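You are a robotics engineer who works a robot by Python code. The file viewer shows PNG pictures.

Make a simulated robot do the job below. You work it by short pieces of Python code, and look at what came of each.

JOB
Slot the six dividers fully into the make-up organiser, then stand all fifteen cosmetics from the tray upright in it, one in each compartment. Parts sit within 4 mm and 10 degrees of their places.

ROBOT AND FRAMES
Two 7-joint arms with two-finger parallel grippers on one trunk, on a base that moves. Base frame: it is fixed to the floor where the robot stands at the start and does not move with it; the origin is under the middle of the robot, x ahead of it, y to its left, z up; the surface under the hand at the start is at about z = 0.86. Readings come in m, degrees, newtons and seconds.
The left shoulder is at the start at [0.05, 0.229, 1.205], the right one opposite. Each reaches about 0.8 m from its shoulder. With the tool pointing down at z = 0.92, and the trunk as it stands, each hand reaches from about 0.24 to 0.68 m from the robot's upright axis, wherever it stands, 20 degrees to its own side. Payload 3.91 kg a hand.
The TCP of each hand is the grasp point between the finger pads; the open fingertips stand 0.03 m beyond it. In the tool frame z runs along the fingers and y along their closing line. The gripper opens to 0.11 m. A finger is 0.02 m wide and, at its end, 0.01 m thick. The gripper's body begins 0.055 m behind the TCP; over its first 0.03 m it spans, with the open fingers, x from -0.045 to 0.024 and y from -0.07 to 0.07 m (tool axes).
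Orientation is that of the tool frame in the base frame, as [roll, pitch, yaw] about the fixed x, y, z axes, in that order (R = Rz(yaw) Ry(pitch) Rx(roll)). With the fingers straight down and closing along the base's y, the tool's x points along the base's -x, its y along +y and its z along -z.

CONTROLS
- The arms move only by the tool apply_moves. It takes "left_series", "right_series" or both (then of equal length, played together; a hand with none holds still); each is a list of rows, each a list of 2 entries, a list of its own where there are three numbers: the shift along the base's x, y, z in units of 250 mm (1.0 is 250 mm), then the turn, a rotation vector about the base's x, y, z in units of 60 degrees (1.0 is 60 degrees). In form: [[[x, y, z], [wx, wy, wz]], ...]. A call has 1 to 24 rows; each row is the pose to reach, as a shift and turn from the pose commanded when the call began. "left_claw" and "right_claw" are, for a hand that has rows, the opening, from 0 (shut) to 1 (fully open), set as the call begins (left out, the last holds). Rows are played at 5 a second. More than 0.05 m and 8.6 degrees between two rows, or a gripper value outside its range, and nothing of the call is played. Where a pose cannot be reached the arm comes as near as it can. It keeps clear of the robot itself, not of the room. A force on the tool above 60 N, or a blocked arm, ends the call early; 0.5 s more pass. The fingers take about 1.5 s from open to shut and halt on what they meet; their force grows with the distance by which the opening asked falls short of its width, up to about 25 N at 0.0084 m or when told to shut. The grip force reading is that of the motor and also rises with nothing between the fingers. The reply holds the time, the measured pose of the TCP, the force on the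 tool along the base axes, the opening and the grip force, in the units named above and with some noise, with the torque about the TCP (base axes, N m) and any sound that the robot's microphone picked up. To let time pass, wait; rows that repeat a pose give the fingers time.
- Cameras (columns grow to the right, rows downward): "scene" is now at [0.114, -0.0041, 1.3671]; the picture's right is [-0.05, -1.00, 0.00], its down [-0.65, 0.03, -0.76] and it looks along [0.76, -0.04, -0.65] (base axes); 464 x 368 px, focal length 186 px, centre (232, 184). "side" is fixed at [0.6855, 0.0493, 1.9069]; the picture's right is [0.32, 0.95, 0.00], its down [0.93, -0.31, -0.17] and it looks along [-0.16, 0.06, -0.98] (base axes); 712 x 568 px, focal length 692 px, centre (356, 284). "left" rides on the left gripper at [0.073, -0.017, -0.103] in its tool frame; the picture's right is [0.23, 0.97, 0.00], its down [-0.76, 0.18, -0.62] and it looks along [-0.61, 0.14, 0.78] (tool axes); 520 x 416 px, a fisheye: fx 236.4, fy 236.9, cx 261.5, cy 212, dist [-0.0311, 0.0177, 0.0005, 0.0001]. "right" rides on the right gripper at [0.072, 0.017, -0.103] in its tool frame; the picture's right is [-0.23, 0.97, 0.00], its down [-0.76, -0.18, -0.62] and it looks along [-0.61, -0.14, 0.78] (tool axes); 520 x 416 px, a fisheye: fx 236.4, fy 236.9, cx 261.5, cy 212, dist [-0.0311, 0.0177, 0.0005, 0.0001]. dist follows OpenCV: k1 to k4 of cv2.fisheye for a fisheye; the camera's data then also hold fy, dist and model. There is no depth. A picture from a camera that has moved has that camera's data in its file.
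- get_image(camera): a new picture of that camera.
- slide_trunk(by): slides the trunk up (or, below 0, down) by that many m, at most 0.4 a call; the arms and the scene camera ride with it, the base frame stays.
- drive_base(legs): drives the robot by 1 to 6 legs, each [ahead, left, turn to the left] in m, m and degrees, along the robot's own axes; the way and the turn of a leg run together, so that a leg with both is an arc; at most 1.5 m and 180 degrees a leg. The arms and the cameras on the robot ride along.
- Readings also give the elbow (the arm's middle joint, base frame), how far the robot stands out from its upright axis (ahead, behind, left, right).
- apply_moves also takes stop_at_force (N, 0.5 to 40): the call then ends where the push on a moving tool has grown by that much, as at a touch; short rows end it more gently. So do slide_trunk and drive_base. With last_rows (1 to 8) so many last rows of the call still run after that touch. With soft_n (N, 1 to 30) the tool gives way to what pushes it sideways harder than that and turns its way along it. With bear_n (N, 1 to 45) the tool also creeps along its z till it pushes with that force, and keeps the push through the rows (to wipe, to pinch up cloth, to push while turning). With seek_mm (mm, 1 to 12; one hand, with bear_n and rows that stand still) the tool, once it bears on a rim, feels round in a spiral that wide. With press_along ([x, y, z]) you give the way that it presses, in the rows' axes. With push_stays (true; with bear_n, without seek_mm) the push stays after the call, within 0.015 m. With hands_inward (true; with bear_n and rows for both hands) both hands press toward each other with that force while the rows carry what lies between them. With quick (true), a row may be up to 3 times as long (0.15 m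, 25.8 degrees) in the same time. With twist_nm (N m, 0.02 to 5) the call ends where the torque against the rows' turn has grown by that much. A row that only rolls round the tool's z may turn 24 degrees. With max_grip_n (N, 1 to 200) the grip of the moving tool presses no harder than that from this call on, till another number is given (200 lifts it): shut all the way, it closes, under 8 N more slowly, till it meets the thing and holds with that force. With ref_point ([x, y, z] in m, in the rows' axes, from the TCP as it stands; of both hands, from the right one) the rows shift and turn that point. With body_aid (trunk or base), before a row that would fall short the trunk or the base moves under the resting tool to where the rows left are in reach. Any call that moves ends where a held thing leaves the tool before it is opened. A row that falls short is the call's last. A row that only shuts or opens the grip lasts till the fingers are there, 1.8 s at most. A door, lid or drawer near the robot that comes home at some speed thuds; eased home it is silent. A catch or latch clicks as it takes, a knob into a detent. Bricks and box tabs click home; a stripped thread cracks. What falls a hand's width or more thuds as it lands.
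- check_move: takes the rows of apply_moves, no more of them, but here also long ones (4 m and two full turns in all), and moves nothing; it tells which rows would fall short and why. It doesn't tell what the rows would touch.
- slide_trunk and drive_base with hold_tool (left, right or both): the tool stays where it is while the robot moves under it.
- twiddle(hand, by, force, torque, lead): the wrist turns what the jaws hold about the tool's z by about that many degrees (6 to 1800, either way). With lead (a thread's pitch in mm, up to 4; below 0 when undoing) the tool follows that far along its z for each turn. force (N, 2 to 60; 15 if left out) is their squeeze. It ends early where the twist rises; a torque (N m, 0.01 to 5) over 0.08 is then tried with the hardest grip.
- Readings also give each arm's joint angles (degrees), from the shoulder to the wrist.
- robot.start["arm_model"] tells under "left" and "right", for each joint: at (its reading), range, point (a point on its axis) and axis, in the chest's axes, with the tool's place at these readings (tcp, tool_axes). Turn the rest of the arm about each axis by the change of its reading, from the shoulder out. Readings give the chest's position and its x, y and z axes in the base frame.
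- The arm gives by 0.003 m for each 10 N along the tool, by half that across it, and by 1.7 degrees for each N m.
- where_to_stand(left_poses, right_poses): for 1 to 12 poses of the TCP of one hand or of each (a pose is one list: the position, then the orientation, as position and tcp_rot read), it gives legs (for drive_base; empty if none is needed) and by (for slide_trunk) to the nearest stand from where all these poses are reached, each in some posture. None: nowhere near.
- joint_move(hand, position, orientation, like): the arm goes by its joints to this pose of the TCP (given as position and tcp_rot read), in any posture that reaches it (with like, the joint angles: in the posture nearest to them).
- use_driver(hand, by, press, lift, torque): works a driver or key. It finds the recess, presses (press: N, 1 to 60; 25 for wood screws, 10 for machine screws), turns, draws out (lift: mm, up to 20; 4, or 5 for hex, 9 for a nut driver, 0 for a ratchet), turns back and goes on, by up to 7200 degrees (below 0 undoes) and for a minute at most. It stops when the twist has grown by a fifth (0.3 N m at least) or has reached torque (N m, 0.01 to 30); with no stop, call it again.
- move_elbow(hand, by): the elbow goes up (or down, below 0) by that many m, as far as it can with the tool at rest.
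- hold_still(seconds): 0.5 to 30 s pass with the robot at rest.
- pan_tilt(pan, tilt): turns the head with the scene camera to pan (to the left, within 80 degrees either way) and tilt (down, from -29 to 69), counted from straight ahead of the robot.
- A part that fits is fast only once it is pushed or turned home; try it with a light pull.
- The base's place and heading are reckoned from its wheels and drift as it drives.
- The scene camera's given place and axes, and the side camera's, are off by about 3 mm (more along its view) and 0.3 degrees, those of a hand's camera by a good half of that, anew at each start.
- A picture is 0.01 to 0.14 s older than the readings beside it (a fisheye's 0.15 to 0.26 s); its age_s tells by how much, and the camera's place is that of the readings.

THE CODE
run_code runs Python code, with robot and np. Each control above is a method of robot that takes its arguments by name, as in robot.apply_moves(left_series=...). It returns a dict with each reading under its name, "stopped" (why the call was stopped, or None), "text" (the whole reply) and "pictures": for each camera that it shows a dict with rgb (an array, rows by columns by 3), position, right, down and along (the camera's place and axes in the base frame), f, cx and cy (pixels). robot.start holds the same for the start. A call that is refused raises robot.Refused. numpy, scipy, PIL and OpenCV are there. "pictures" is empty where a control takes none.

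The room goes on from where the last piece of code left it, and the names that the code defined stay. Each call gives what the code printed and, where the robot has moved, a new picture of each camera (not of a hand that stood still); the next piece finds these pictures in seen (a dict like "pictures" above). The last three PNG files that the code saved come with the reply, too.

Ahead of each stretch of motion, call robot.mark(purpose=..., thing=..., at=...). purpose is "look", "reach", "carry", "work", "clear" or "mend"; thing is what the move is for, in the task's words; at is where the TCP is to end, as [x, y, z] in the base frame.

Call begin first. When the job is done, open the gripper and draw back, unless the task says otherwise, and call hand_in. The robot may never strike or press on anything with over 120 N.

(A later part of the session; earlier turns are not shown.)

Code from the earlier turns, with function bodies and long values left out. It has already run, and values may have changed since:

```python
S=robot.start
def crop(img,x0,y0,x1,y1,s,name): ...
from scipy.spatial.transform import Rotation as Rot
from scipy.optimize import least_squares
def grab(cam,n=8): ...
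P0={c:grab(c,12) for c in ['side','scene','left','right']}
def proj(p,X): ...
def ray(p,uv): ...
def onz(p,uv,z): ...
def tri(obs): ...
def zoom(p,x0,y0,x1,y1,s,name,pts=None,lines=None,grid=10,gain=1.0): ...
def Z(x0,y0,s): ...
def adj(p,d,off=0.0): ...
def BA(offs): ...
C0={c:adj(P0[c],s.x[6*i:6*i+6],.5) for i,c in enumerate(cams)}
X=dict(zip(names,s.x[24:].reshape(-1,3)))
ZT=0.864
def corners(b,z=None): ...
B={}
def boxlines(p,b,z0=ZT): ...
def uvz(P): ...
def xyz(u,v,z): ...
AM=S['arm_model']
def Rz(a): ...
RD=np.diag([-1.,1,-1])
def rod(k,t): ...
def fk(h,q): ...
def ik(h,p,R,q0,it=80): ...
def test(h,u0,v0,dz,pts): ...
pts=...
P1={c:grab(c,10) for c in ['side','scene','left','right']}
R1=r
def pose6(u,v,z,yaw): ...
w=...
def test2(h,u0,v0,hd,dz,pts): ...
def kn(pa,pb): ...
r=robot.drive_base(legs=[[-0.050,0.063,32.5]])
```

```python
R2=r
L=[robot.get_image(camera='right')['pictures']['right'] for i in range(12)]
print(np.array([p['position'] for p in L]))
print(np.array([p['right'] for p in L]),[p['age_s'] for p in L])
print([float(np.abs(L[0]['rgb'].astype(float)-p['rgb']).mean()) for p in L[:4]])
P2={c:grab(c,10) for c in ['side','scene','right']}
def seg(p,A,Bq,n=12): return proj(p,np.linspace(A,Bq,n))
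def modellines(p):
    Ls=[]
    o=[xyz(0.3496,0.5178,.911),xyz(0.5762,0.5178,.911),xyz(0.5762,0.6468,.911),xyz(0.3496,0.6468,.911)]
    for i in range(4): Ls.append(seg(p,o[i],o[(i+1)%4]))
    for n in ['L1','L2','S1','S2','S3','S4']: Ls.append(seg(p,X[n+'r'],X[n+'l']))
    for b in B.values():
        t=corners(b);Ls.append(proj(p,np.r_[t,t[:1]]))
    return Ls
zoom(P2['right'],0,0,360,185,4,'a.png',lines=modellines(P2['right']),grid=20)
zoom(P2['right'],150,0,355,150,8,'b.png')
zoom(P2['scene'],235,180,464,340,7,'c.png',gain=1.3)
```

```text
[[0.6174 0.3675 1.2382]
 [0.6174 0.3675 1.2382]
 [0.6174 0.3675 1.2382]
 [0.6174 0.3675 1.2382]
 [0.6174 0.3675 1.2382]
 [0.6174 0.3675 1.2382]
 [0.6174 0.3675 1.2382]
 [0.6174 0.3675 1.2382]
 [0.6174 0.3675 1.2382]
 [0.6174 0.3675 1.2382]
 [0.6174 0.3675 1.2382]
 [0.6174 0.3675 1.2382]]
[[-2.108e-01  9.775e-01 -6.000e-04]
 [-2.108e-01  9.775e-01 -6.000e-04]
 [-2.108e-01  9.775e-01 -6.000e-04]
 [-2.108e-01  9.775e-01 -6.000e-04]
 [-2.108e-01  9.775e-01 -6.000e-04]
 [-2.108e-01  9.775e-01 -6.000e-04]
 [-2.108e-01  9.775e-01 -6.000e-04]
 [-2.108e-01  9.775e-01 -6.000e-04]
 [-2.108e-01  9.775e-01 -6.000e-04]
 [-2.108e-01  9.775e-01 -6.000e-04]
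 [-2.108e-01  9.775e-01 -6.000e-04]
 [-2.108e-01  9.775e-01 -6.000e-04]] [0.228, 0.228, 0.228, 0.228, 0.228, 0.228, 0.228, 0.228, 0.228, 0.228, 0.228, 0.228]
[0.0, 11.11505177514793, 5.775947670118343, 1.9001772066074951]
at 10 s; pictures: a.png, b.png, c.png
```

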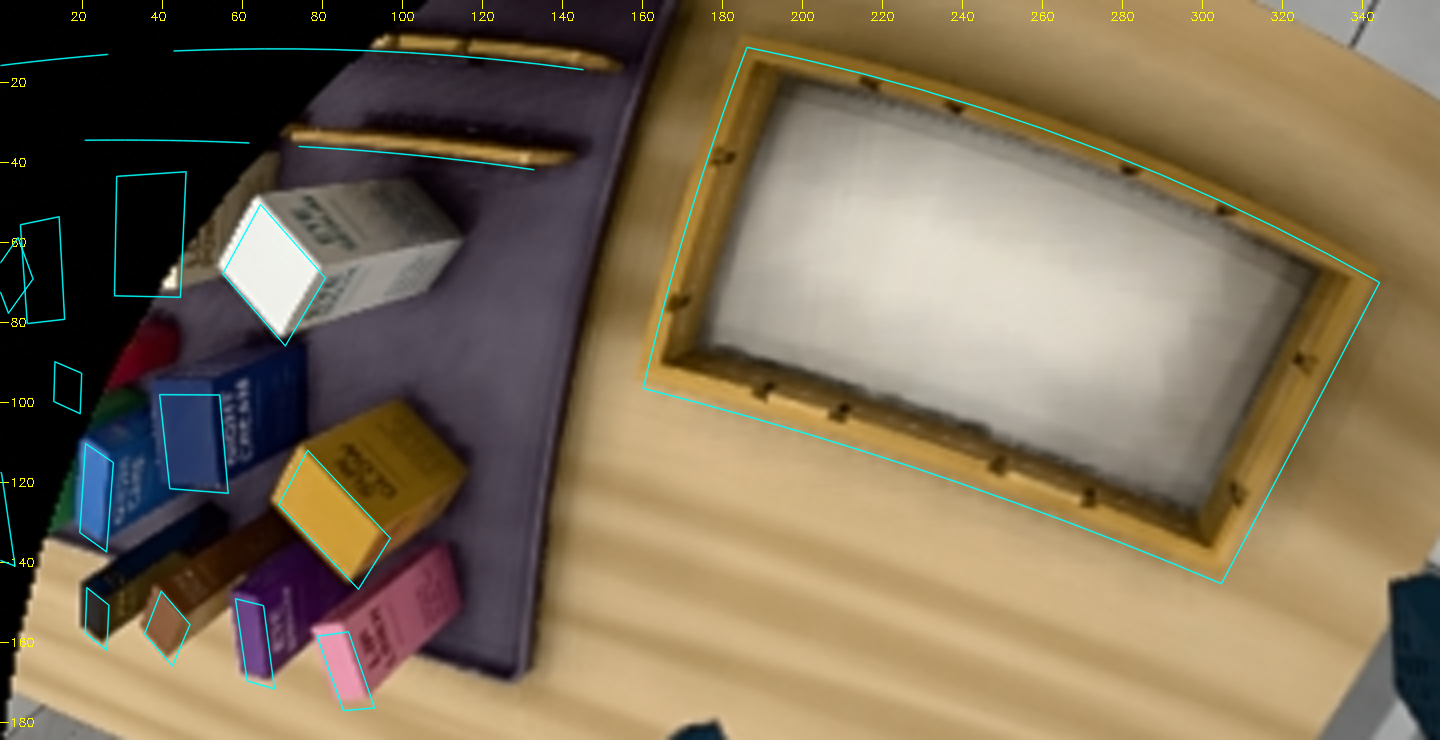

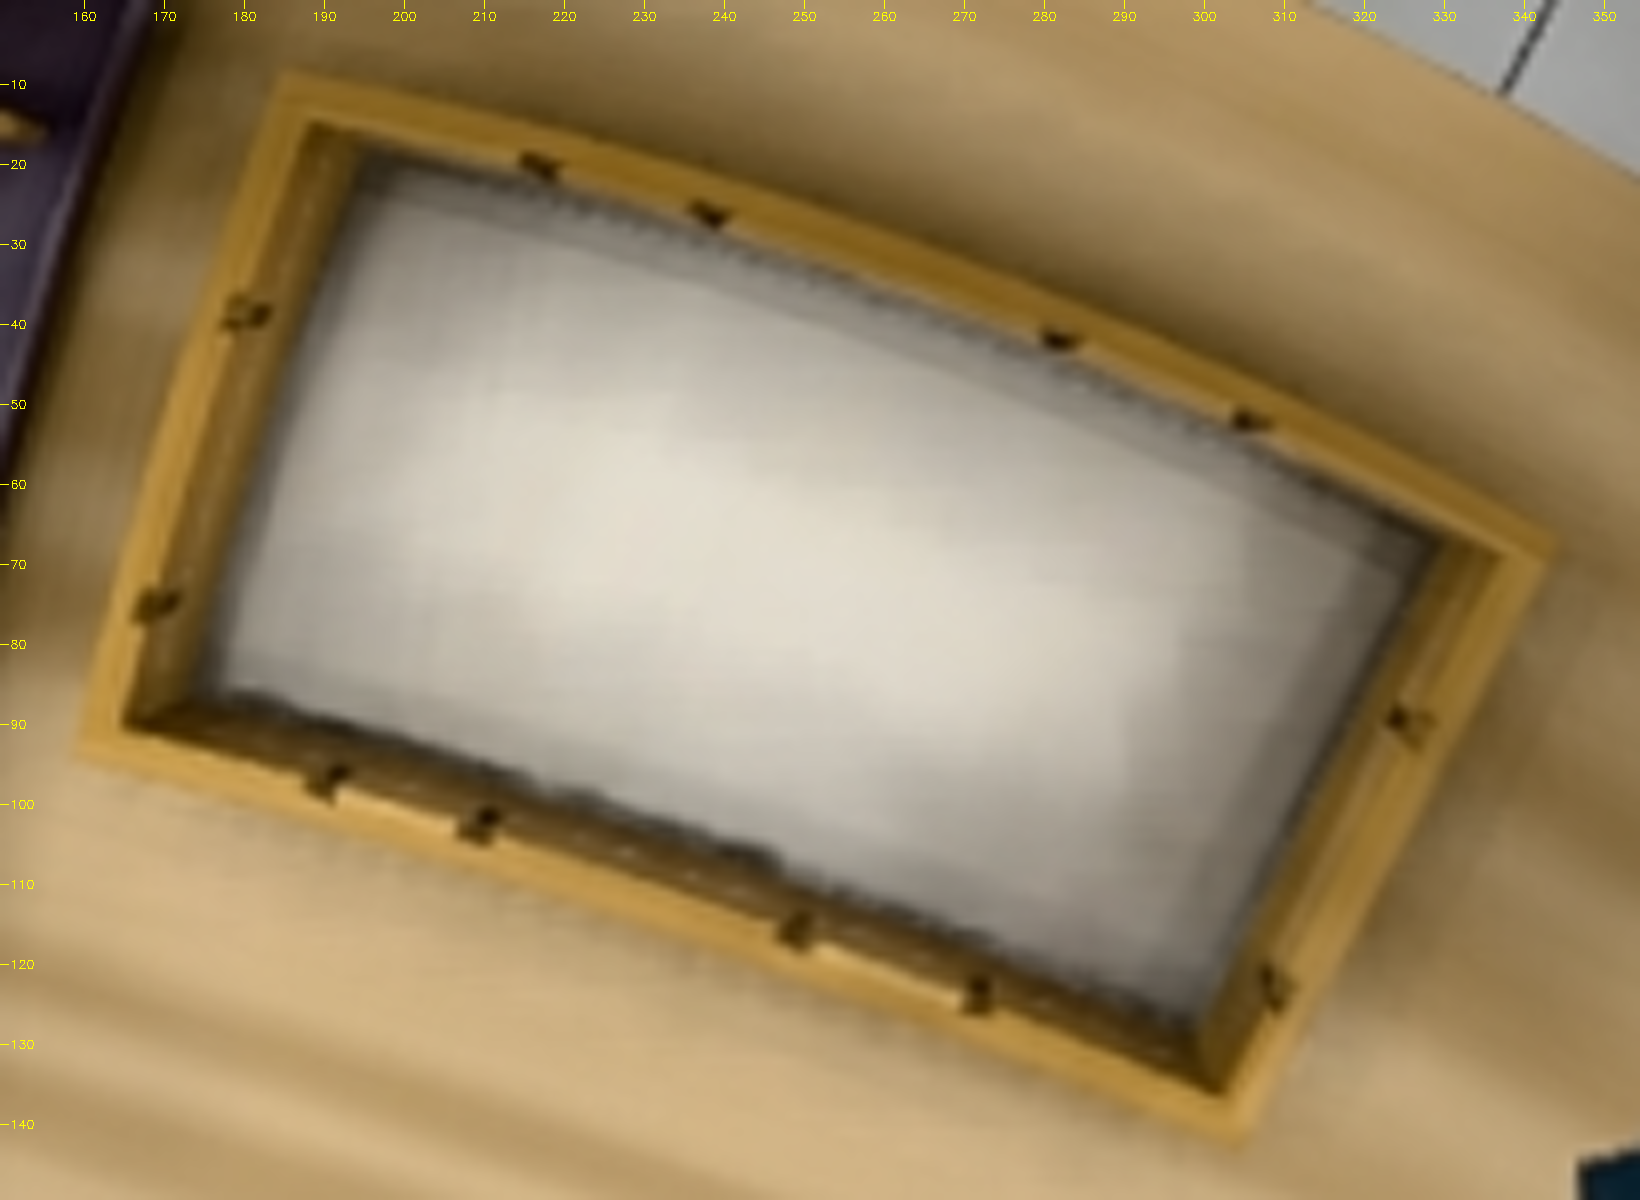

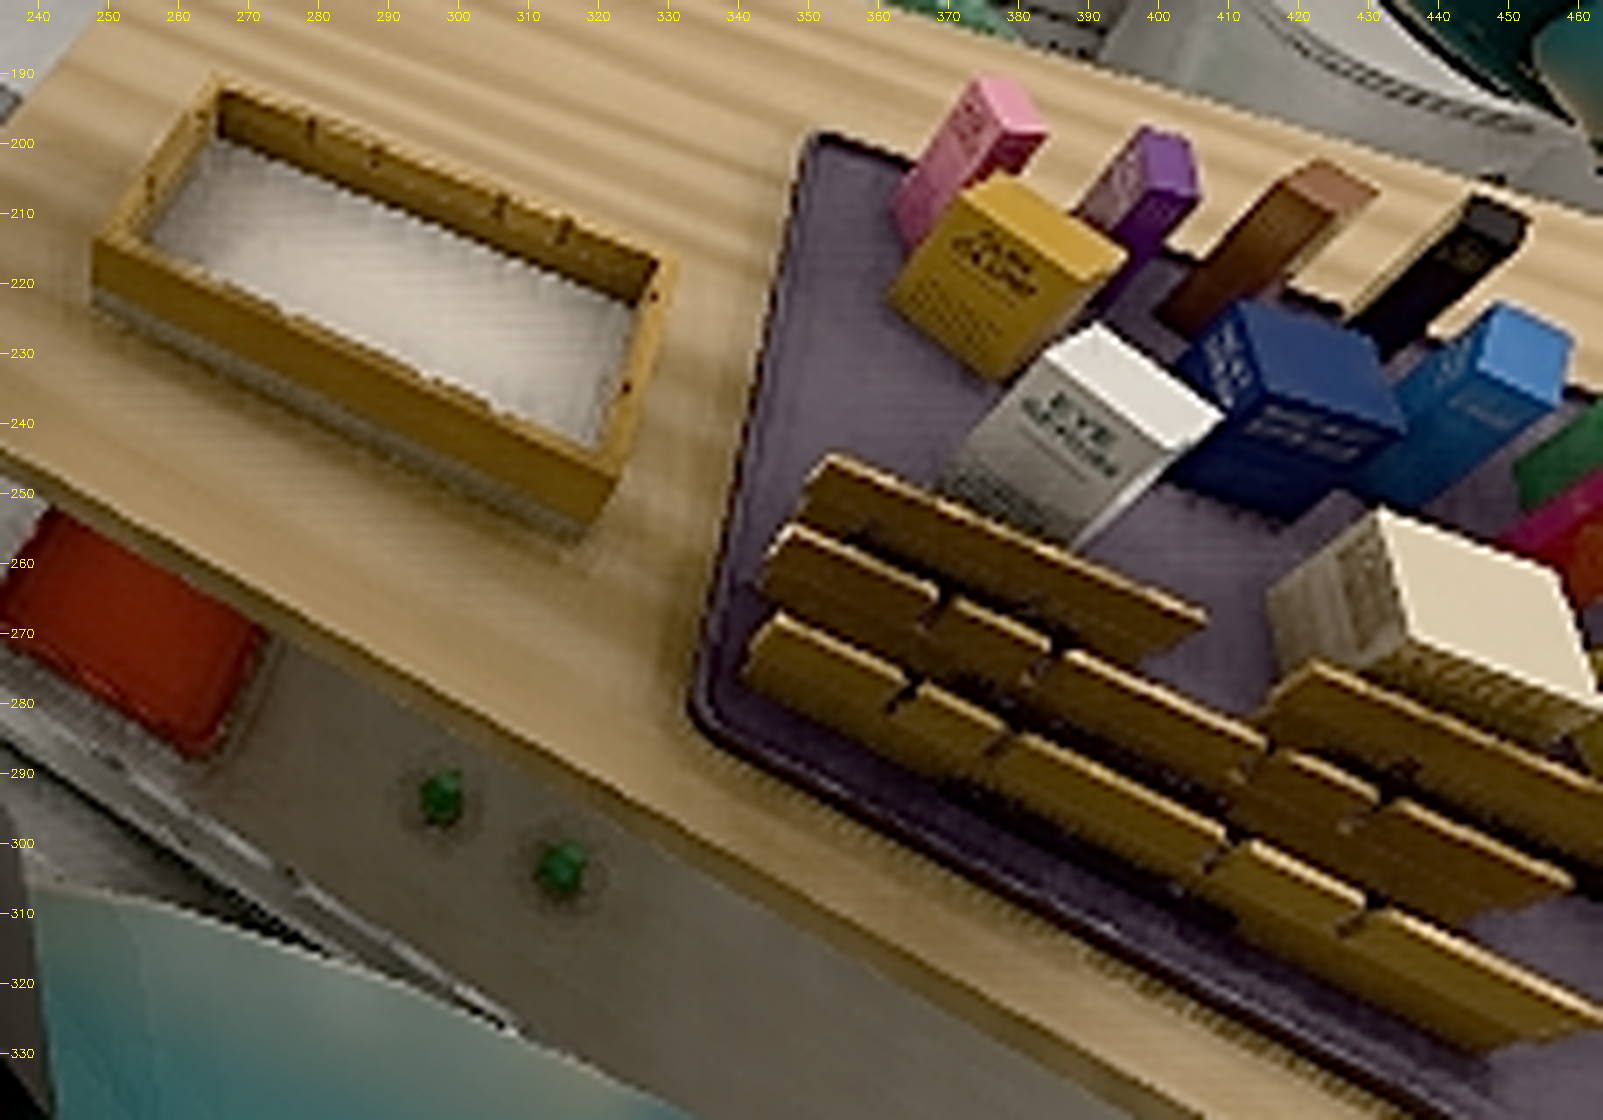

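```python
for PP,rr in [(P0,S),(P1,R1),(P2,R2)]:
    for c in ['right','scene']:
        p=PP[c]; print(c,p['position'],p['along'],p['right'])
    p=PP['right']
    Rt=Rot.from_euler('xyz',rr['right_tcp_rot'],degrees=True).as_matrix()
    print('  in tool',np.round(Rt.T@(p['position']-np.array(rr['right_position'])),4), 'dist to scene cam',np.linalg.norm(p['position']-PP['scene']['position']), rr['pictures']['right']['position'])
print(R2['right_position'],type(R2['right_position']))
print([m for m in dir(robot) if not m.startswith('_')])
import inspect
print(robot.apply_moves.__doc__)
```

```text
right [ 0.4593 -0.1787  1.2389] [ 0.6066 -0.1425 -0.7821] [ 0.2274  0.9738 -0.001 ]
scene [ 0.114  -0.0041  1.3671] [ 0.7613 -0.0371 -0.6473] [-0.0486 -0.9988  0.    ]
  in tool [ 0.0748  0.0169 -0.1023] dist to scene cam 0.4076180687849841 [ 0.4593 -0.1787  1.2389]
right [0.6186 0.0452 1.238 ] [ 0.585  -0.2181 -0.7811] [ 3.486e-01  9.373e-01 -6.000e-04]
scene [0.2961 0.2623 1.3671] [ 0.7506 -0.1327 -0.6473] [-0.174  -0.9847  0.    ]
Traceback (most recent call last):
  File "code14", line 7, in <module>
    print('  in tool',np.round(Rt.T@(p['position']-np.array(rr['right_position'])),4), 'dist to scene cam',np.linalg.norm(p['position']-PP['scene']['position']), rr['pictures']['right']['position'])
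                                                                                                                                                                  ~~~~~~~~~~~~~~^^^^^^^^^
KeyError: 'right'
at 10 s; pictures: none, as the robot has not moved
```

```python
for PP,rr in [(P0,S),(P1,R1),(P2,R2)]:
    for c in ['right','scene']:
        p=PP[c]; print(c,p['position'],p['along'],p['right'])
    p=PP['right']
    Rt=Rot.from_euler('xyz',rr['right_tcp_rot'],degrees=True).as_matrix()
    Rc=np.c_[p['right'],p['down'],p['along']]
    print('  in tool',np.round(Rt.T@(p['position']-np.array(rr['right_position'])),4), 'dist to scene cam',np.linalg.norm(p['position']-PP['scene']['position']),np.round((Rt.T@Rc).T,4).tolist())
print(seen['right']['position'],seen['right']['along'])
print(R2['right_position'],type(R2['right_position']))
print([m for m in dir(robot) if not m.startswith('_')])
print(robot.apply_moves.__doc__)
```

```text
right [ 0.4593 -0.1787  1.2389] [ 0.6066 -0.1425 -0.7821] [ 0.2274  0.9738 -0.001 ]
scene [ 0.114  -0.0041  1.3671] [ 0.7613 -0.0371 -0.6473] [-0.0486 -0.9988  0.    ]
  in tool [ 0.0748  0.0169 -0.1023] dist to scene cam 0.4076180687849841 [[-0.2291, 0.9734, 0.0006], [-0.7603, -0.1785, -0.6244], [-0.6077, -0.1436, 0.781]]
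right [0.6186 0.0452 1.238 ] [ 0.585  -0.2181 -0.7811] [ 3.486e-01  9.373e-01 -6.000e-04]
scene [0.2961 0.2623 1.3671] [ 0.7506 -0.1327 -0.6473] [-0.174  -0.9847  0.    ]
  in tool [ 0.0713  0.017  -0.102 ] dist to scene cam 0.4096406596030233 [[-0.2284, 0.9736, 0.0023], [-0.7605, -0.177, -0.6247], [-0.6077, -0.1444, 0.7808]]
right [0.6174 0.3675 1.2382] [ 0.6098  0.1311 -0.7816] [-2.108e-01  9.775e-01 -6.000e-04]
scene [0.2302 0.3789 1.3672] [ 0.7047  0.2907 -0.6472] [ 3.815e-01 -9.244e-01  2.000e-04]
  in tool [ 0.0723  0.0173 -0.1017] dist to scene cam 0.4082827451656511 [[-0.2255, 0.9742, 0.0006], [-0.7616, -0.1759, -0.6237], [-0.6076, -0.141, 0.7816]]
[0.6174 0.3675 1.2382] [ 0.6098  0.1311 -0.7816]
[0.6902, 0.3826, 1.1365] <class 'list'>
['Refused', 'start']
None
at 10 s; pictures: none, as the robot has not moved
```

```python
from scipy.ndimage import map_coordinates, gaussian_filter1d
def xf(p,R,t):
    q=dict(p);q['position']=R@p['position']+t
    for k in ('right','down','along'): q[k]=R@p[k]
    return q
# W frame: x into the table, y along its edge
SW=xf(C0['side'],Rz(9.7),np.zeros(3))
def obox(c,R,half): return (np.array(c,float),np.array(R,float),np.array(half,float))
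def occluded(cam,Pts,boxes,eps=0.0007):
    occ=np.zeros(len(Pts),bool)
    for c,R,h in boxes:
        o=R.T@(cam-c); d=(Pts-cam)@R; L=np.linalg.norm(d,axis=1)
        d=np.where(np.abs(d)<1e-9,1e-9,d)
        t1=(-h-o)/d;t2=(h-o)/d
        tn=np.minimum(t1,t2).max(1);tf=np.maximum(t1,t2).min(1)
        occ|=(tn<tf)&(tf>0)&((np.minimum(tf,1)-np.maximum(tn,0))*L>eps)
    return occ
def measure(p,edges,boxes,rad=3.,chunk=7.,minstr=4.):
    """edges: list of (A,B). returns rows (edge index, t, target uv, normal, strength)"""
    img=p['fl'] if 'fl' in p else p['rgb'].astype(float); H,Wd=img.shape[:2]; out=[]
    offs=np.arange(-rad-1.5,rad+1.51,0.25)
    for i,e in enumerate(edges):
        A,Bq=e[0],e[1]
        uv=proj(p,np.linspace(A,Bq,9));Lp=np.linalg.norm(np.diff(uv,axis=0),axis=1).sum()
        if Lp<1.5: continue
        nc=max(1,int(round(Lp/chunk))); m=7
        ts=(np.arange(nc*m)+.5)/(nc*m); Pts=A+ts[:,None]*(Bq-A)
        uv=proj(p,Pts); tg=proj(p,Pts+1e-4*(Bq-A)/np.linalg.norm(Bq-A))-uv; tg/=np.linalg.norm(tg,axis=1)[:,None]+1e-12
        nr=np.c_[-tg[:,1],tg[:,0]]
        ok=~occluded(p['position'],Pts,boxes)&(uv[:,0]>3)&(uv[:,0]<Wd-4)&(uv[:,1]>3)&(uv[:,1]<H-4)&((Pts-p['position'])@p['along']>0)
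        if p.get('model')=='fisheye': ok&=np.hypot(uv[:,0]-260,uv[:,1]-208)<250
        for k in range(nc):
            sl=slice(k*m,(k+1)*m)
            if not ok[sl].all(): continue
            G=uv[sl][:,None,:]+offs[None,:,None]*nr[sl][:,None,:]
            pr=np.stack([map_coordinates(img[...,c],[G[...,1],G[...,0]],order=1,mode='nearest').mean(0) for c in range(3)],1)
            g3=gaussian_filter1d(pr,2.0,axis=0,order=1,mode='nearest')*4
            if len(e)>2 and e[2] is not None: g=np.maximum(g3@np.array(e[2],float),0)
            else: g=np.linalg.norm(g3,axis=1)
            cand=[j for j in range(1,len(offs)-1) if g[j]>=g[j-1] and g[j]>g[j+1] and abs(offs[j])<=rad and g[j]>minstr]
            if not cand: continue
            j=max(cand,key=lambda j:g[j]*np.exp(-.5*(offs[j]/(rad*.8))**2))
            dj=.5*(g[j-1]-g[j+1])/(g[j-1]-2*g[j]+g[j+1]-1e-9); o=offs[j]+.25*dj; mid=k*m+m//2
            out.append((i,ts[mid],uv[mid]+o*nr[mid],nr[mid],g[j]))
    return out
def efit(views,x0,sig,rads=(3,2,1.5,1.5),chunk=7.,minstr=4.,extra=None,spx=0.4):
    """views: list of functions x->(cam,edges,boxes). prior x0 +- sig"""
    x0=np.array(x0,float);sig=np.array(sig,float);x=x0.copy()
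    for rad in rads:
        M=[measure(*v(x),rad=rad,chunk=chunk,minstr=minstr) for v in views]
        Ms=[(np.array([m[0] for m in mm],int),np.array([m[1] for m in mm]),np.array([m[2] for m in mm]),np.array([m[3] for m in mm]),np.array([min(1,m[4]/15.) for m in mm])) if mm else None for mm in M]
        def er(xx):
            o=[np.zeros(0)]
            for v,mm in zip(views,Ms):
                if mm is None: continue
                p,E,_=v(xx);A=np.array([e[0] for e in E])[mm[0]];Bq=np.array([e[1] for e in E])[mm[0]]
                o.append(((proj(p,A+mm[1][:,None]*(Bq-A))-mm[2])*mm[3]).sum(1))
            return np.concatenate(o)
        w=np.concatenate([np.zeros(0)]+[mm[4] for mm in Ms if mm is not None])
        def res(y):
            xx=x0+y*sig; e=er(xx)/spx; c=max(1.,rad/1.5)
            e=np.sign(e)*c*np.sqrt(np.log1p((e/c)**2))*w
            return np.r_[e,y,extra(xx) if extra else []]
        s=least_squares(res,(x-x0)/sig,method='lm' ,diff_step=None,max_nfev=60*len(x0)); x=x0+s.x*sig
    e=er(x); cov=np.linalg.inv(s.jac.T@s.jac)
    return x,dict(n=len(e),rms=float(np.sqrt(np.mean(np.minimum(e**2,1)))) if len(e) else 0,sd=np.sqrt(np.diag(cov))*sig,M=M,e=e)
def show(view,x,info,name,k=0,s=None,box=None,gain=1.2,more=None,margin=12):
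    p,E,_=view(x); Ls=[seg(p,e[0],e[1],8) for e in E]+(more or [])
    pts=[m[2] for m in info['M'][k]] if info else []
    if box is None:
        a=np.array(pts) if len(pts) else np.concatenate(Ls); box=(*(a.min(0)-margin),*(a.max(0)+margin))
    if s is None: s=int(max(2,min(12,1400/(box[2]-box[0]),1100/(box[3]-box[1]))))
    zoom(p,*box,s,name,pts=pts,lines=Ls,gain=gain)
def P3(x,y,z): return np.array([x,y,z],float)
# dividers in the side picture: top face outline
DV={}
for n in ['L1','L2','S1','S2','S3','S4']:
    a=Rz(9.7)@X[n+'r'];b=Rz(9.7)@X[n+'l'];DV[n]=np.array([(a[0]+b[0])/2,(a[1]+b[1])/2,0,b[1]-a[1]])
BW={n:np.r_[(Rz(9.7)@[b[0],b[1],0])[:2],b[2]+np.radians(9.7),b[3:]] for n,b in B.items()}
BW['navy'][0]-=0.0015;BW['navy'][3]=0.0485
def bbox(b,z0=ZT,shrink=0.0): return obox([b[0],b[1],(b[5]+z0)/2],Rz(np.degrees(b[2])),[b[3]/2-shrink,b[4]/2-shrink,(b[5]-z0)/2-shrink])
def topedges(b,trim=0.002):
    t=corners(b);E=[]
    for i in range(4):
        A,Bq=t[i],t[(i+1)%4];d=(Bq-A)/np.linalg.norm(Bq-A);E.append((A+trim*d,Bq-trim*d))
    return E
ORG=np.array([0.5823,0.4629,0.,0.1292,0.2266,0.911])
v=lambda x:(SW,topedges(np.r_[x,0.911],0.003),[])
x,info=efit([v],ORG[:5],[.003,.003,.02,.003,.003],rads=(2,1.5,1.2))
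print(x,info['n'],info['rms'],info['sd']);show(v,x,info,'a.png')
ORG[:5]=x
```

```text
[0.58253505 0.46308055 0.00123015 0.12998982 0.2263819 ] 67 0.15898833604241247 [9.53569737e-05 1.26378522e-04 1.41367774e-03 1.90395599e-04
 2.52073479e-04]
at 10 s; pictures: a.png
```

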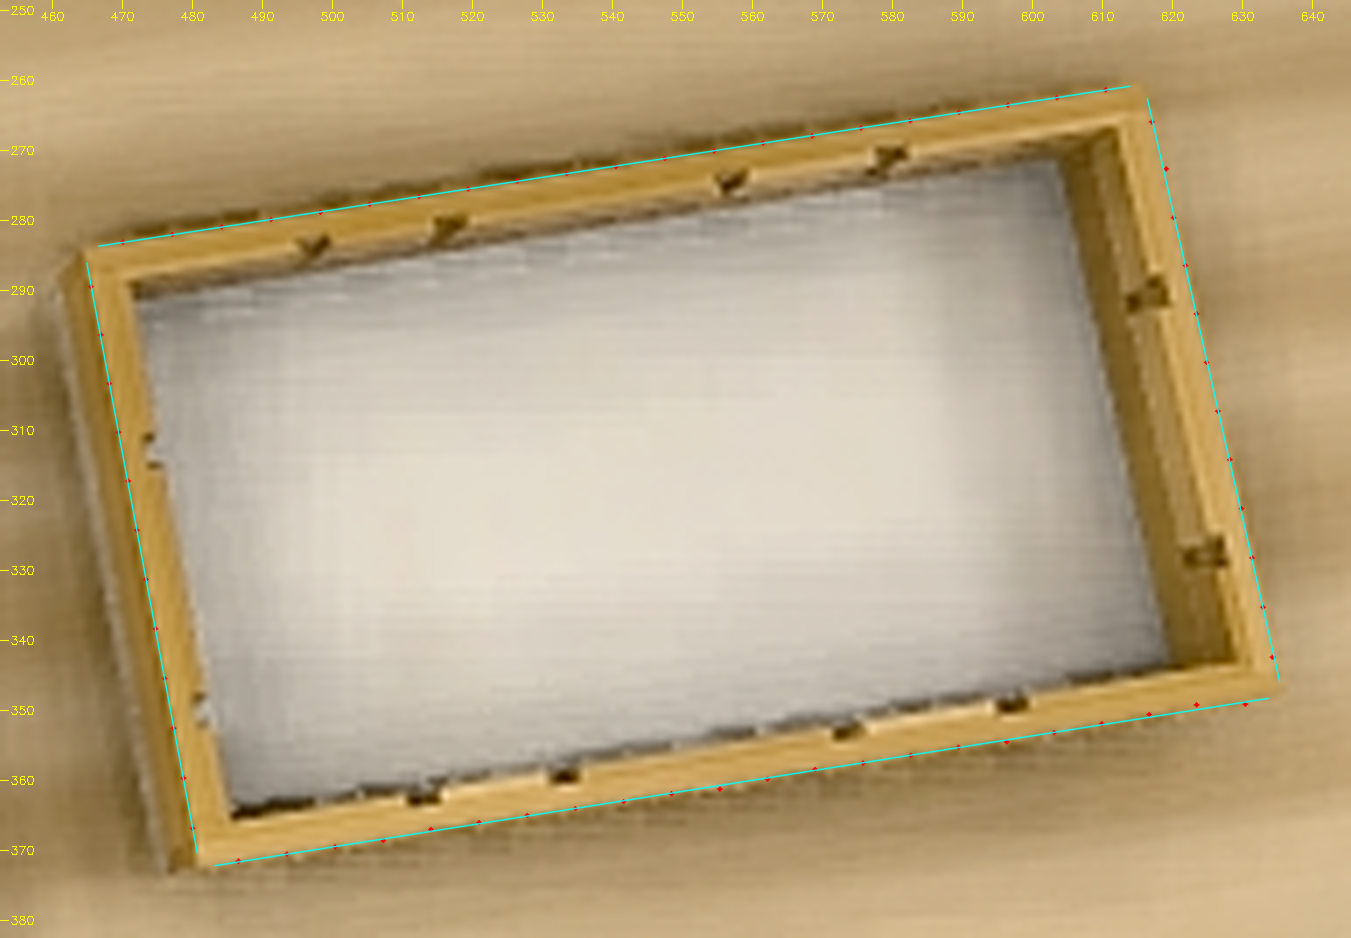

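```python
def orth(M): U,_,V=np.linalg.svd(M);return U@V
CT={'right':(orth(np.array([[-0.2277,0.9737,0.001],[-0.7608,-0.177,-0.6243],[-0.6077,-0.143,0.781]]).T),np.array([0.0725,0.017,-0.1025])),
    'left':(orth(np.array([[0.2277,0.9737,0.0],[-0.7608,0.178,-0.6243],[-0.6077,0.143,0.781]]).T),np.array([0.0725,-0.017,-0.1025]))}
def camR(p): return np.c_[p['right'],p['down'],p['along']]
def toolof(p,h='right'):
    Rc,tc=CT[h];Rt=camR(p)@Rc.T;return Rt,p['position']-Rt@tc
def gripboxes(p,o,h='right',m=0.002):
    Rt,t=toolof(p,h);Ls=[]
    def add(lo,hi):
        lo=np.array(lo)-m;hi=np.array(hi)+m;Ls.append(obox(t+Rt@((lo+hi)/2),Rt,(hi-lo)/2))
    for s in (1,-1):
        add([-.0105,min(s*o/2,s*(o/2+.0105)),.008],[.0105,max(s*o/2,s*(o/2+.0105)),.030])
        add([-.013,min(s*o/2,s*(o/2+.016)),-.06],[.013,max(s*o/2,s*(o/2+.016)),.010])
    add([-.045,-.072,-.10],[.024,.072,-.053])
    return Ls
def dvb(d,top=0.909): return np.array([d[0],d[1],d[2],0.004,d[3],top])
def padj(p,d,about=None):
    R=Rot.from_rotvec(d[3:6]).as_matrix();a=p['position'] if about is None else about
    return xf(p,R,a-R@a+d[:3])
def silh(b,cam,z0=ZT,trim=0.003,vert=True):
    E=topedges(b,trim)
    if vert:
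        t=corners(b)
        for c in t: E.append((c-[0,0,trim],P3(c[0],c[1],z0+0.004)))
    return E
def sceneboxes(skip=()):
    return [bbox(b,shrink=0.0006) for n,b in BW.items() if n not in skip]+[bbox(dvb(d),shrink=0.0005) for n,d in DV.items() if n not in skip]
BOXES=[n for n in BW if n not in('found','teal','yellow')]
def allE():
    E=topedges(ORG,0.003)
    for n in BOXES: E+=topedges(BW[n])
    return E
Pv={}
def half(p): q=dict(p);q['cx']=p['cx']-.5;q['cy']=p['cy']-.5;return q
for nm,p,h,o in [('r0',P0['right'],'right',.11),('l0',P0['left'],'left',.11),('s0',P0['scene'],None,0),('r1',P1['right'],'right',.11),('l1',P1['left'],'left',.11),('s1',P1['scene'],None,0),('r2',P2['right'],'right',.11),('s2',P2['scene'],None,0)]:
    q=xf(half(p),Rz(9.7),np.zeros(3)); E=allE(); SB=sceneboxes()
    def v(x,q=q,h=h,E=E,SB=SB):
        c=padj(q,x);return c,E,SB+(gripboxes(c,.11,h) if h else [])
    x,info=efit([v],np.zeros(6),[.005,.005,.002,.004,.004,.01],rads=(4,3,2,1.5,1.2))
    Pv[nm]=(v(x)[0],h);print(nm,np.round(x[:3]*1e3,1),np.round(np.degrees(x[3:]),2),info['n'],round(info['rms'],2))
    if nm=='r1': show(v,x,info,'a.png')
    if nm=='r2': show(v,x,info,'b.png');x_r2=x;q_r2=q
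    if nm=='s2': show(v,x,info,'c.png')
```

```text
r0 [ 3.   1.4 -1.2] [-0.42  0.01  0.07] 38 0.26
l0 [-1.3 -0.9  0.7] [-0.03 -0.03  0.18] 21 0.1
s0 [-3.6 -3.8  0. ] [0.13 0.08 0.25] 70 0.42
r1 [-0.6  1.6 -2.1] [-0.17 -0.31  0.  ] 147 0.36
l1 [ 2.4  6.3 -3.6] [-0.4   0.08 -0.14] 105 0.36
s1 [-2.4  1.5  1.1] [0.14 0.12 0.09] 85 0.39
r2 [ 2.2  3.2 -2.7] [-0.19 -0.2  -0.08] 123 0.43
s2 [-1.9  2.3 -1.1] [-0.12  0.11  0.21] 80 0.35
at 10 s; pictures: a.png, b.png, c.png
```

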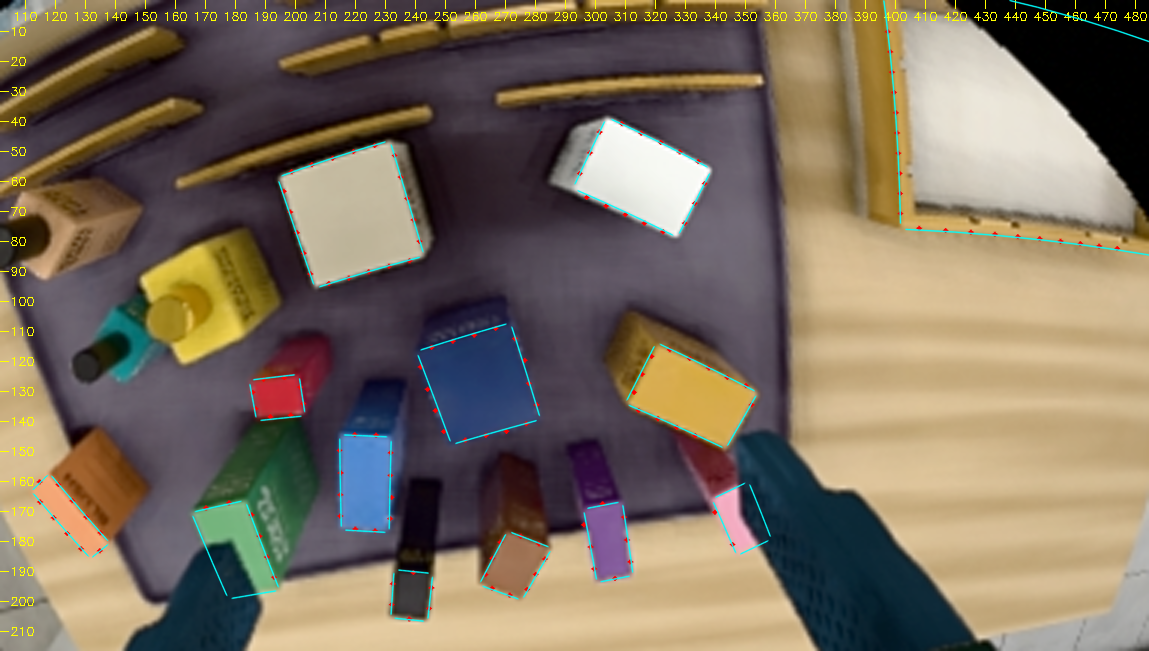

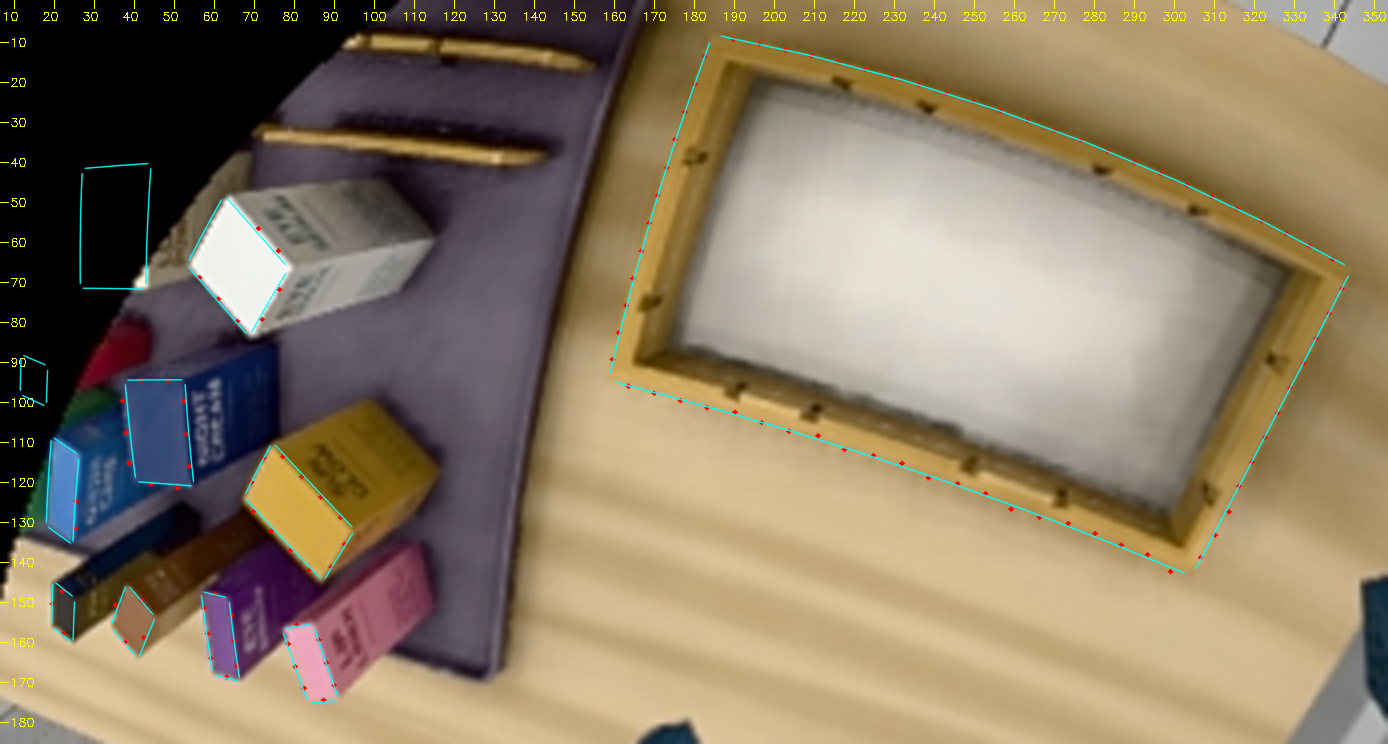

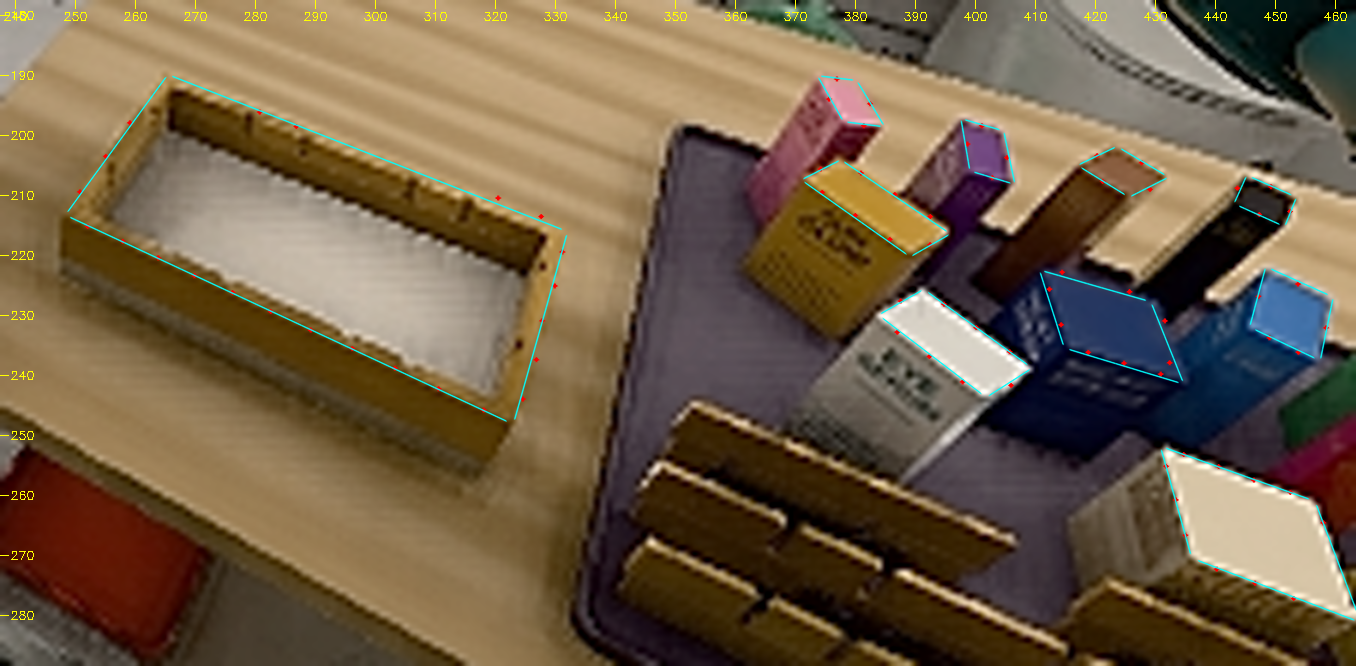

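```python
import time
t0=time.time()
Pv['side']=(SW,None)
Pq={nm:xf(half(p),Rz(9.7),np.zeros(3)) for nm,p in dict(r0=P0['right'],l0=P0['left'],s0=P0['scene'],r1=P1['right'],l1=P1['left'],s1=P1['scene'],r2=P2['right'],s2=P2['scene']).items()}
Px={}
def fitbox(n,names,sig=(.002,.002,.04,.0015,.0015,.003),rads=(1.8,1.3)):
    views=[]
    for nm in names:
        c,h=Pv[nm];SB=sceneboxes(skip=(n,))+(gripboxes(c,.11,h) if h else [])
        views.append(lambda x,c=c,SB=SB:(c,silh(x,c,trim=0.002),SB+[bbox(x,shrink=0.0006)]))
    return efit(views,BW[n],sig,rads=rads,chunk=5.),views
for it in range(2):
    for n in BW:
        (x,info),_=fitbox(n,['side','r0','r1','r2','l1','s1','s2']);BW[n]=x
        if it==1: print(f"{n:7s} {x[0]:.4f} {x[1]:.4f} yaw {np.degrees(x[2]):6.1f} {x[3]*1e3:.1f} x {x[4]*1e3:.1f} top {x[5]:.4f}",info['n'],round(info['rms'],2))
    views=[]
    for nm in ['side','r0','l0','r1','r2','l1']:
        c,h=Pv[nm];SB=(gripboxes(c,.11,h) if h else [])
        views.append(lambda x,c=c,SB=SB:(c,topedges(x,.003),SB))
    ORG,info=efit(views,ORG,[.002,.002,.01,.002,.002,.003],rads=(1.5,1.2));print('org',ORG,info['n'],info['rms'])
    for nm,q in Pq.items():
        h=Pv[nm][1];E=allE();SB=sceneboxes()
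        def v(x,q=q,h=h,E=E,SB=SB):
            c=padj(q,x);return c,E,SB+(gripboxes(c,.11,h) if h else [])
        x,info=efit([v],np.zeros(6),[.005,.005,.002,.004,.004,.01],rads=(4,2.5,1.5,1.2))
        Pv[nm]=(v(x)[0],h);Px[nm]=x
        if it==1: print(nm,np.round(x[:3]*1e3,1),np.round(np.degrees(x[3:]),2),info['n'],round(info['rms'],2))
print(time.time()-t0)
```

```text
org [0.58249322 0.463022   0.00093914 0.12992968 0.22643512 0.91135418] 237 0.23788110715278055
found   0.5716 -0.0491 yaw  -51.5 31.9 x 35.7 top 0.9398 91 0.5
teal    0.6415 -0.0388 yaw  -55.4 30.7 x 27.9 top 0.9167 61 0.48
yellow  0.6332 0.0133 yaw    7.6 48.4 x 36.0 top 0.9326 87 0.39
cream   0.6146 0.0927 yaw    2.9 54.2 x 49.2 top 0.9275 128 0.17
white   0.6176 0.2087 yaw  -31.6 32.4 x 44.1 top 0.9611 192 0.25
red     0.6864 0.0409 yaw   -7.9 18.9 x 22.8 top 0.9365 66 0.27
navy    0.7029 0.1309 yaw    5.4 48.4 x 44.6 top 0.9321 151 0.36
gold    0.7213 0.2263 yaw  -31.5 32.2 x 54.1 top 0.9373 152 0.3
orange  0.7195 -0.1034 yaw   19.4 54.0 x 19.1 top 0.9302 93 0.29
green   0.7422 0.0100 yaw   -1.6 48.8 x 27.7 top 0.9716 98 0.22
blue    0.7345 0.0714 yaw  -16.1 48.7 x 22.9 top 0.9457 112 0.31
black   0.7882 0.0820 yaw  -18.3 27.2 x 18.4 top 0.9637 112 0.26
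brown   0.7848 0.1321 yaw  -33.8 31.6 x 22.7 top 0.9571 119 0.37
purple  0.7896 0.1793 yaw    2.7 43.6 x 18.6 top 0.9413 99 0.32
pink    0.7797 0.2447 yaw   21.4 35.8 x 19.1 top 0.9514 94 0.37
org [5.82503052e-01 4.62970456e-01 8.39071762e-04 1.29954913e-01
 2.26417418e-01 9.11564049e-01] 237 0.23044844999769384
r0 [ 2.6  0.2 -2. ] [-0.28 -0.04  0.08] 38 0.13
l0 [-1.3  0.2  0.3] [-0.09 -0.04  0.04] 21 0.1
s0 [-3.8 -3.5 -0.1] [0.15 0.09 0.2 ] 73 0.42
r1 [-0.   1.6 -1.9] [-0.17 -0.22 -0.05] 143 0.22
l1 [ 2.   5.2 -3.1] [-0.26  0.02 -0.1 ] 108 0.19
s1 [-4.   4.2  2.8] [ 0.16  0.1  -0.11] 86 0.31
r2 [ 3.2  3.2 -2.3] [-0.21 -0.02 -0.09] 123 0.29
s2 [-1.7  2.8 -1.8] [-0.1   0.06  0.12] 81 0.23
17.27650475502014
at 10 s; pictures: none, as the robot has not moved
```

```python
G=dict(R=Rz(9.7),t=np.array([0.001,0.003,-0.001]))     # base -> W
def toW(p): return G['R']@np.array(p,float)+G['t']
def toB(p): return G['R'].T@(np.array(p,float)-G['t'])
def gyaw(): return np.degrees(np.arctan2(G['R'][1,0],G['R'][0,0]))
CMD=dict(p=np.array([0.6900,0.3827,1.1362]),yaw=25.15,tilt=np.zeros(3))   # commanded pose, base frame, yaw from fingers-down start attitude
LOG=[]
def curW(): return np.r_[toW(CMD['p']),CMD['yaw']+gyaw()]
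def plan(wps,rad=0.04,vmax=0.045,wmax=8.3,ease=(0.5,),out=(0.6,0.3,0.1)):
    Pts=[curW()]+[np.array(w,float) for w in wps]
    dense=[Pts[0]]
    for i in range(1,len(Pts)-1):
        a,b,c=Pts[i-1],Pts[i],Pts[i+1]
        la=np.linalg.norm((b-a)[:3])+1e-9;lc=np.linalg.norm((c-b)[:3])+1e-9
        fa=min(rad/la,.5 if i>1 else .95);fc=min(rad/lc,.5 if i<len(Pts)-2 else .95)
        s=b+(a-b)*fa;e=b+(c-b)*fc
        dense+=list(np.linspace(dense[-1],s,20)[1:])
        dense+=[(1-t)**2*s+2*t*(1-t)*b+t*t*e for t in np.linspace(0,1,20)[1:]]
    dense+=list(np.linspace(dense[-1],Pts[-1],20)[1:]);D=np.array(dense)
    ds=np.maximum(np.linalg.norm(np.diff(D[:,:3],axis=0),axis=1)/vmax,np.abs(np.diff(D[:,3]))/wmax)
    s=np.r_[0,np.cumsum(ds+1e-9)];L=s[-1]
    w=list(ease)+[1.]*max(0,int(np.ceil(L-sum(ease)-sum(out))))+list(out)
    ss=np.cumsum(w)/sum(w)*L
    return np.array([[np.interp(t,s,D[:,k]) for k in range(4)] for t in ss])
def rowsof(path):
    rows=[]
    for w in path:
        d=toB(w[:3])-CMD['p'];a=w[3]-gyaw()-CMD['yaw']
        rows.append([[float(v) for v in d/0.25],[0.,0.,float(a/60)]])
    return rows
def readpose(r):
    R=Rot.from_euler('xyz',r['right_tcp_rot'],degrees=True).as_matrix()@RD.T
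    y=np.degrees(np.arctan2(R[1,0],R[0,0]));y=CMD['yaw']+(y-CMD['yaw']+180)%360-180
    return np.array(r['right_position']),y,np.degrees(Rot.from_matrix(R@Rz(-y)).as_rotvec())
def run(path,claw=None,quiet=False,**kw):
    global last
    rows=rowsof(path)
    if claw is not None: kw['right_claw']=float(claw/0.11)
    r=robot.apply_moves(right_series=rows,**kw);last=r
    CMD['p']=toB(path[-1][:3]);CMD['yaw']=path[-1][3]-gyaw()
    p,y,tl=readpose(r)
    LOG.append((CMD['p'].copy(),CMD['yaw'],p,y,tl,r['stopped'],r['right_joint angles']))
    if not quiet:
        print(f"t={r['time']} rows={len(rows)} err mm {np.round(G['R']@(p-CMD['p'])*1e3,1)} yaw {y-CMD['yaw']:.2f} tilt {np.round((G['R']@tl)[:2],2)} F {np.round(G['R']@r['right_wrist_force'],1)} T {np.round(G['R']@r['right_ft_torque'],2)} open {r['right_opening']} grip {r['right_gripper_force']} q {np.round(r['right_joint angles'])} chest z {r['chest position'][2]}")
        ex=[l for l in r['text'].split('\n') if not l.startswith(('time','left_','right_','trunk travel','robot x','stands out','chest','head pan','stops so far'))]
        if ex or r['stopped']: print('  >>',r['stopped'],ex)
    if r['stopped']:
        CMD['p']=p.copy();CMD['yaw']=y
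    return r
def mark(purpose,thing,w): robot.mark(purpose=purpose,thing=thing,at=[round(float(a),4) for a in toB(w[:3])])
def check(path):
    c=robot.check_move(right_series=rowsof(path));print(c['text']);return c
print(curW(),DV)
goal=[DV['L2'][0],DV['L2'][1]+0.008,0.962,-90]
pa=plan([[0.537,0.215,1.02,-85],goal]);print(np.round(pa,3));check(pa)
```

```text
[ 0.61665451  0.49648639  1.1352     34.85      ] {'L1': array([0.49525281, 0.18330726, 0.        , 0.2163635 ]), 'L2': array([0.53520624, 0.18285199, 0.        , 0.21662272]), 'S1': array([ 0.49501587, -0.03642139,  0.        ,  0.11976138]), 'S2': array([ 0.53497859, -0.03636606,  0.        ,  0.12019855]), 'S3': array([0.57491273, 0.07343762, 0.        , 0.12076425]), 'S4': array([0.57526841, 0.22294429, 0.        , 0.11919365])}
[[  0.614   0.487   1.131  30.705]
 [  0.608   0.467   1.123  22.414]
 [  0.603   0.448   1.115  14.123]
 [  0.597   0.428   1.107   5.832]
 [  0.592   0.409   1.099  -2.459]
 [  0.586   0.389   1.091 -10.75 ]
 [  0.581   0.37    1.083 -19.041]
 [  0.575   0.35    1.075 -27.331]
 [  0.57    0.331   1.067 -35.622]
 [  0.564   0.311   1.059 -43.913]
 [  0.559   0.292   1.052 -52.204]
 [  0.553   0.273   1.044 -60.495]
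 [  0.548   0.253   1.036 -68.786]
 [  0.542   0.233   1.025 -77.077]
 [  0.537   0.21    1.002 -85.355]
 [  0.536   0.198   0.979 -88.57 ]
 [  0.535   0.193   0.966 -89.642]
 [  0.535   0.191   0.962 -90.   ]]
every row is in reach
at 10 s; pictures: scene, side
```

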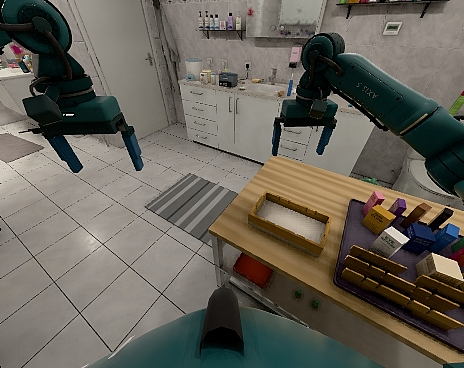

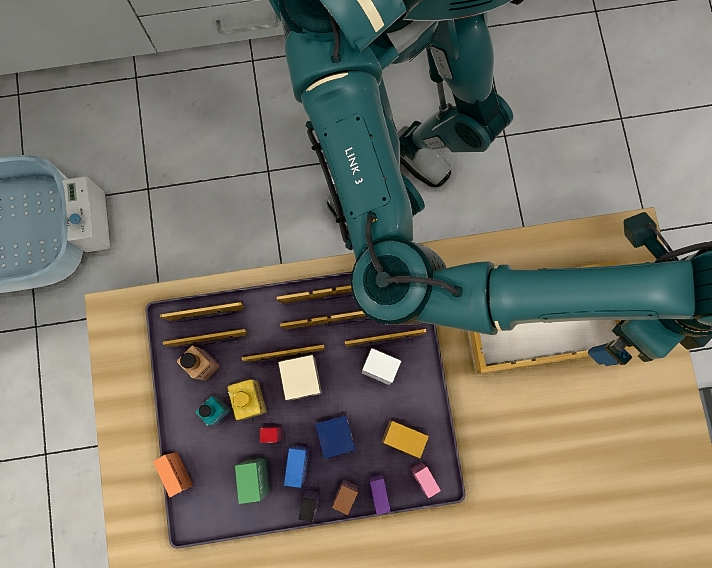

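```python
mark('reach','long divider 1',goal)
r=run(pa,claw=0.022)
print(r['pictures'].keys())
def look(n=6):
    p=grab('right',n);return xf(half(p),G['R'],G['t'])
H=look()
print(np.abs(H['fl']/H['fl'].mean()-r['pictures']['right']['rgb']/r['pictures']['right']['rgb'].mean()).mean() if 'right' in r['pictures'] else None)
def wire(p,bx):
    c,R,h=bx;Ls=[]
    K=lambda s:c+R@(h*np.array(s))
    for ax in range(3):
        for s1 in(-1,1):
            for s2 in(-1,1):
                a=[s1,s2];a.insert(ax,-1);b=[s1,s2];b.insert(ax,1);Ls.append((seg(p,K(a),K(b),8),(255,0,255)))
    return Ls
Ls=[seg(H,*e) for e in allE()]+[seg(H,*e) for d in DV.values() for e in topedges(dvb(d),0)]
for bx in gripboxes(H,r['right_opening'],m=0)[:4]: Ls+=wire(H,bx)
zoom(H,0,0,520,300,3,'a.png',lines=Ls,grid=20,gain=1.3)
zoom(H,0,0,520,300,3,'b.png',grid=20,gain=1.3)
```

```text
t=13.5 rows=18 err mm [ 0.5  1.6 -0.5] yaw 0.00 tilt [ 0.3 -0. ] F [-0.3 -1.3 -0.3] T [-0.01 -0.    0.04] open 0.022 grip 0.0 q [ 74.  98. -86. 129. -96.  79. -23.] chest z 1.2029
  >> None ["right joints allow a turn about the tool's z of: [190.0, -140.0]"]
dict_keys([])
None
at 14 s; pictures: scene, right, side, a.png, b.png
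```

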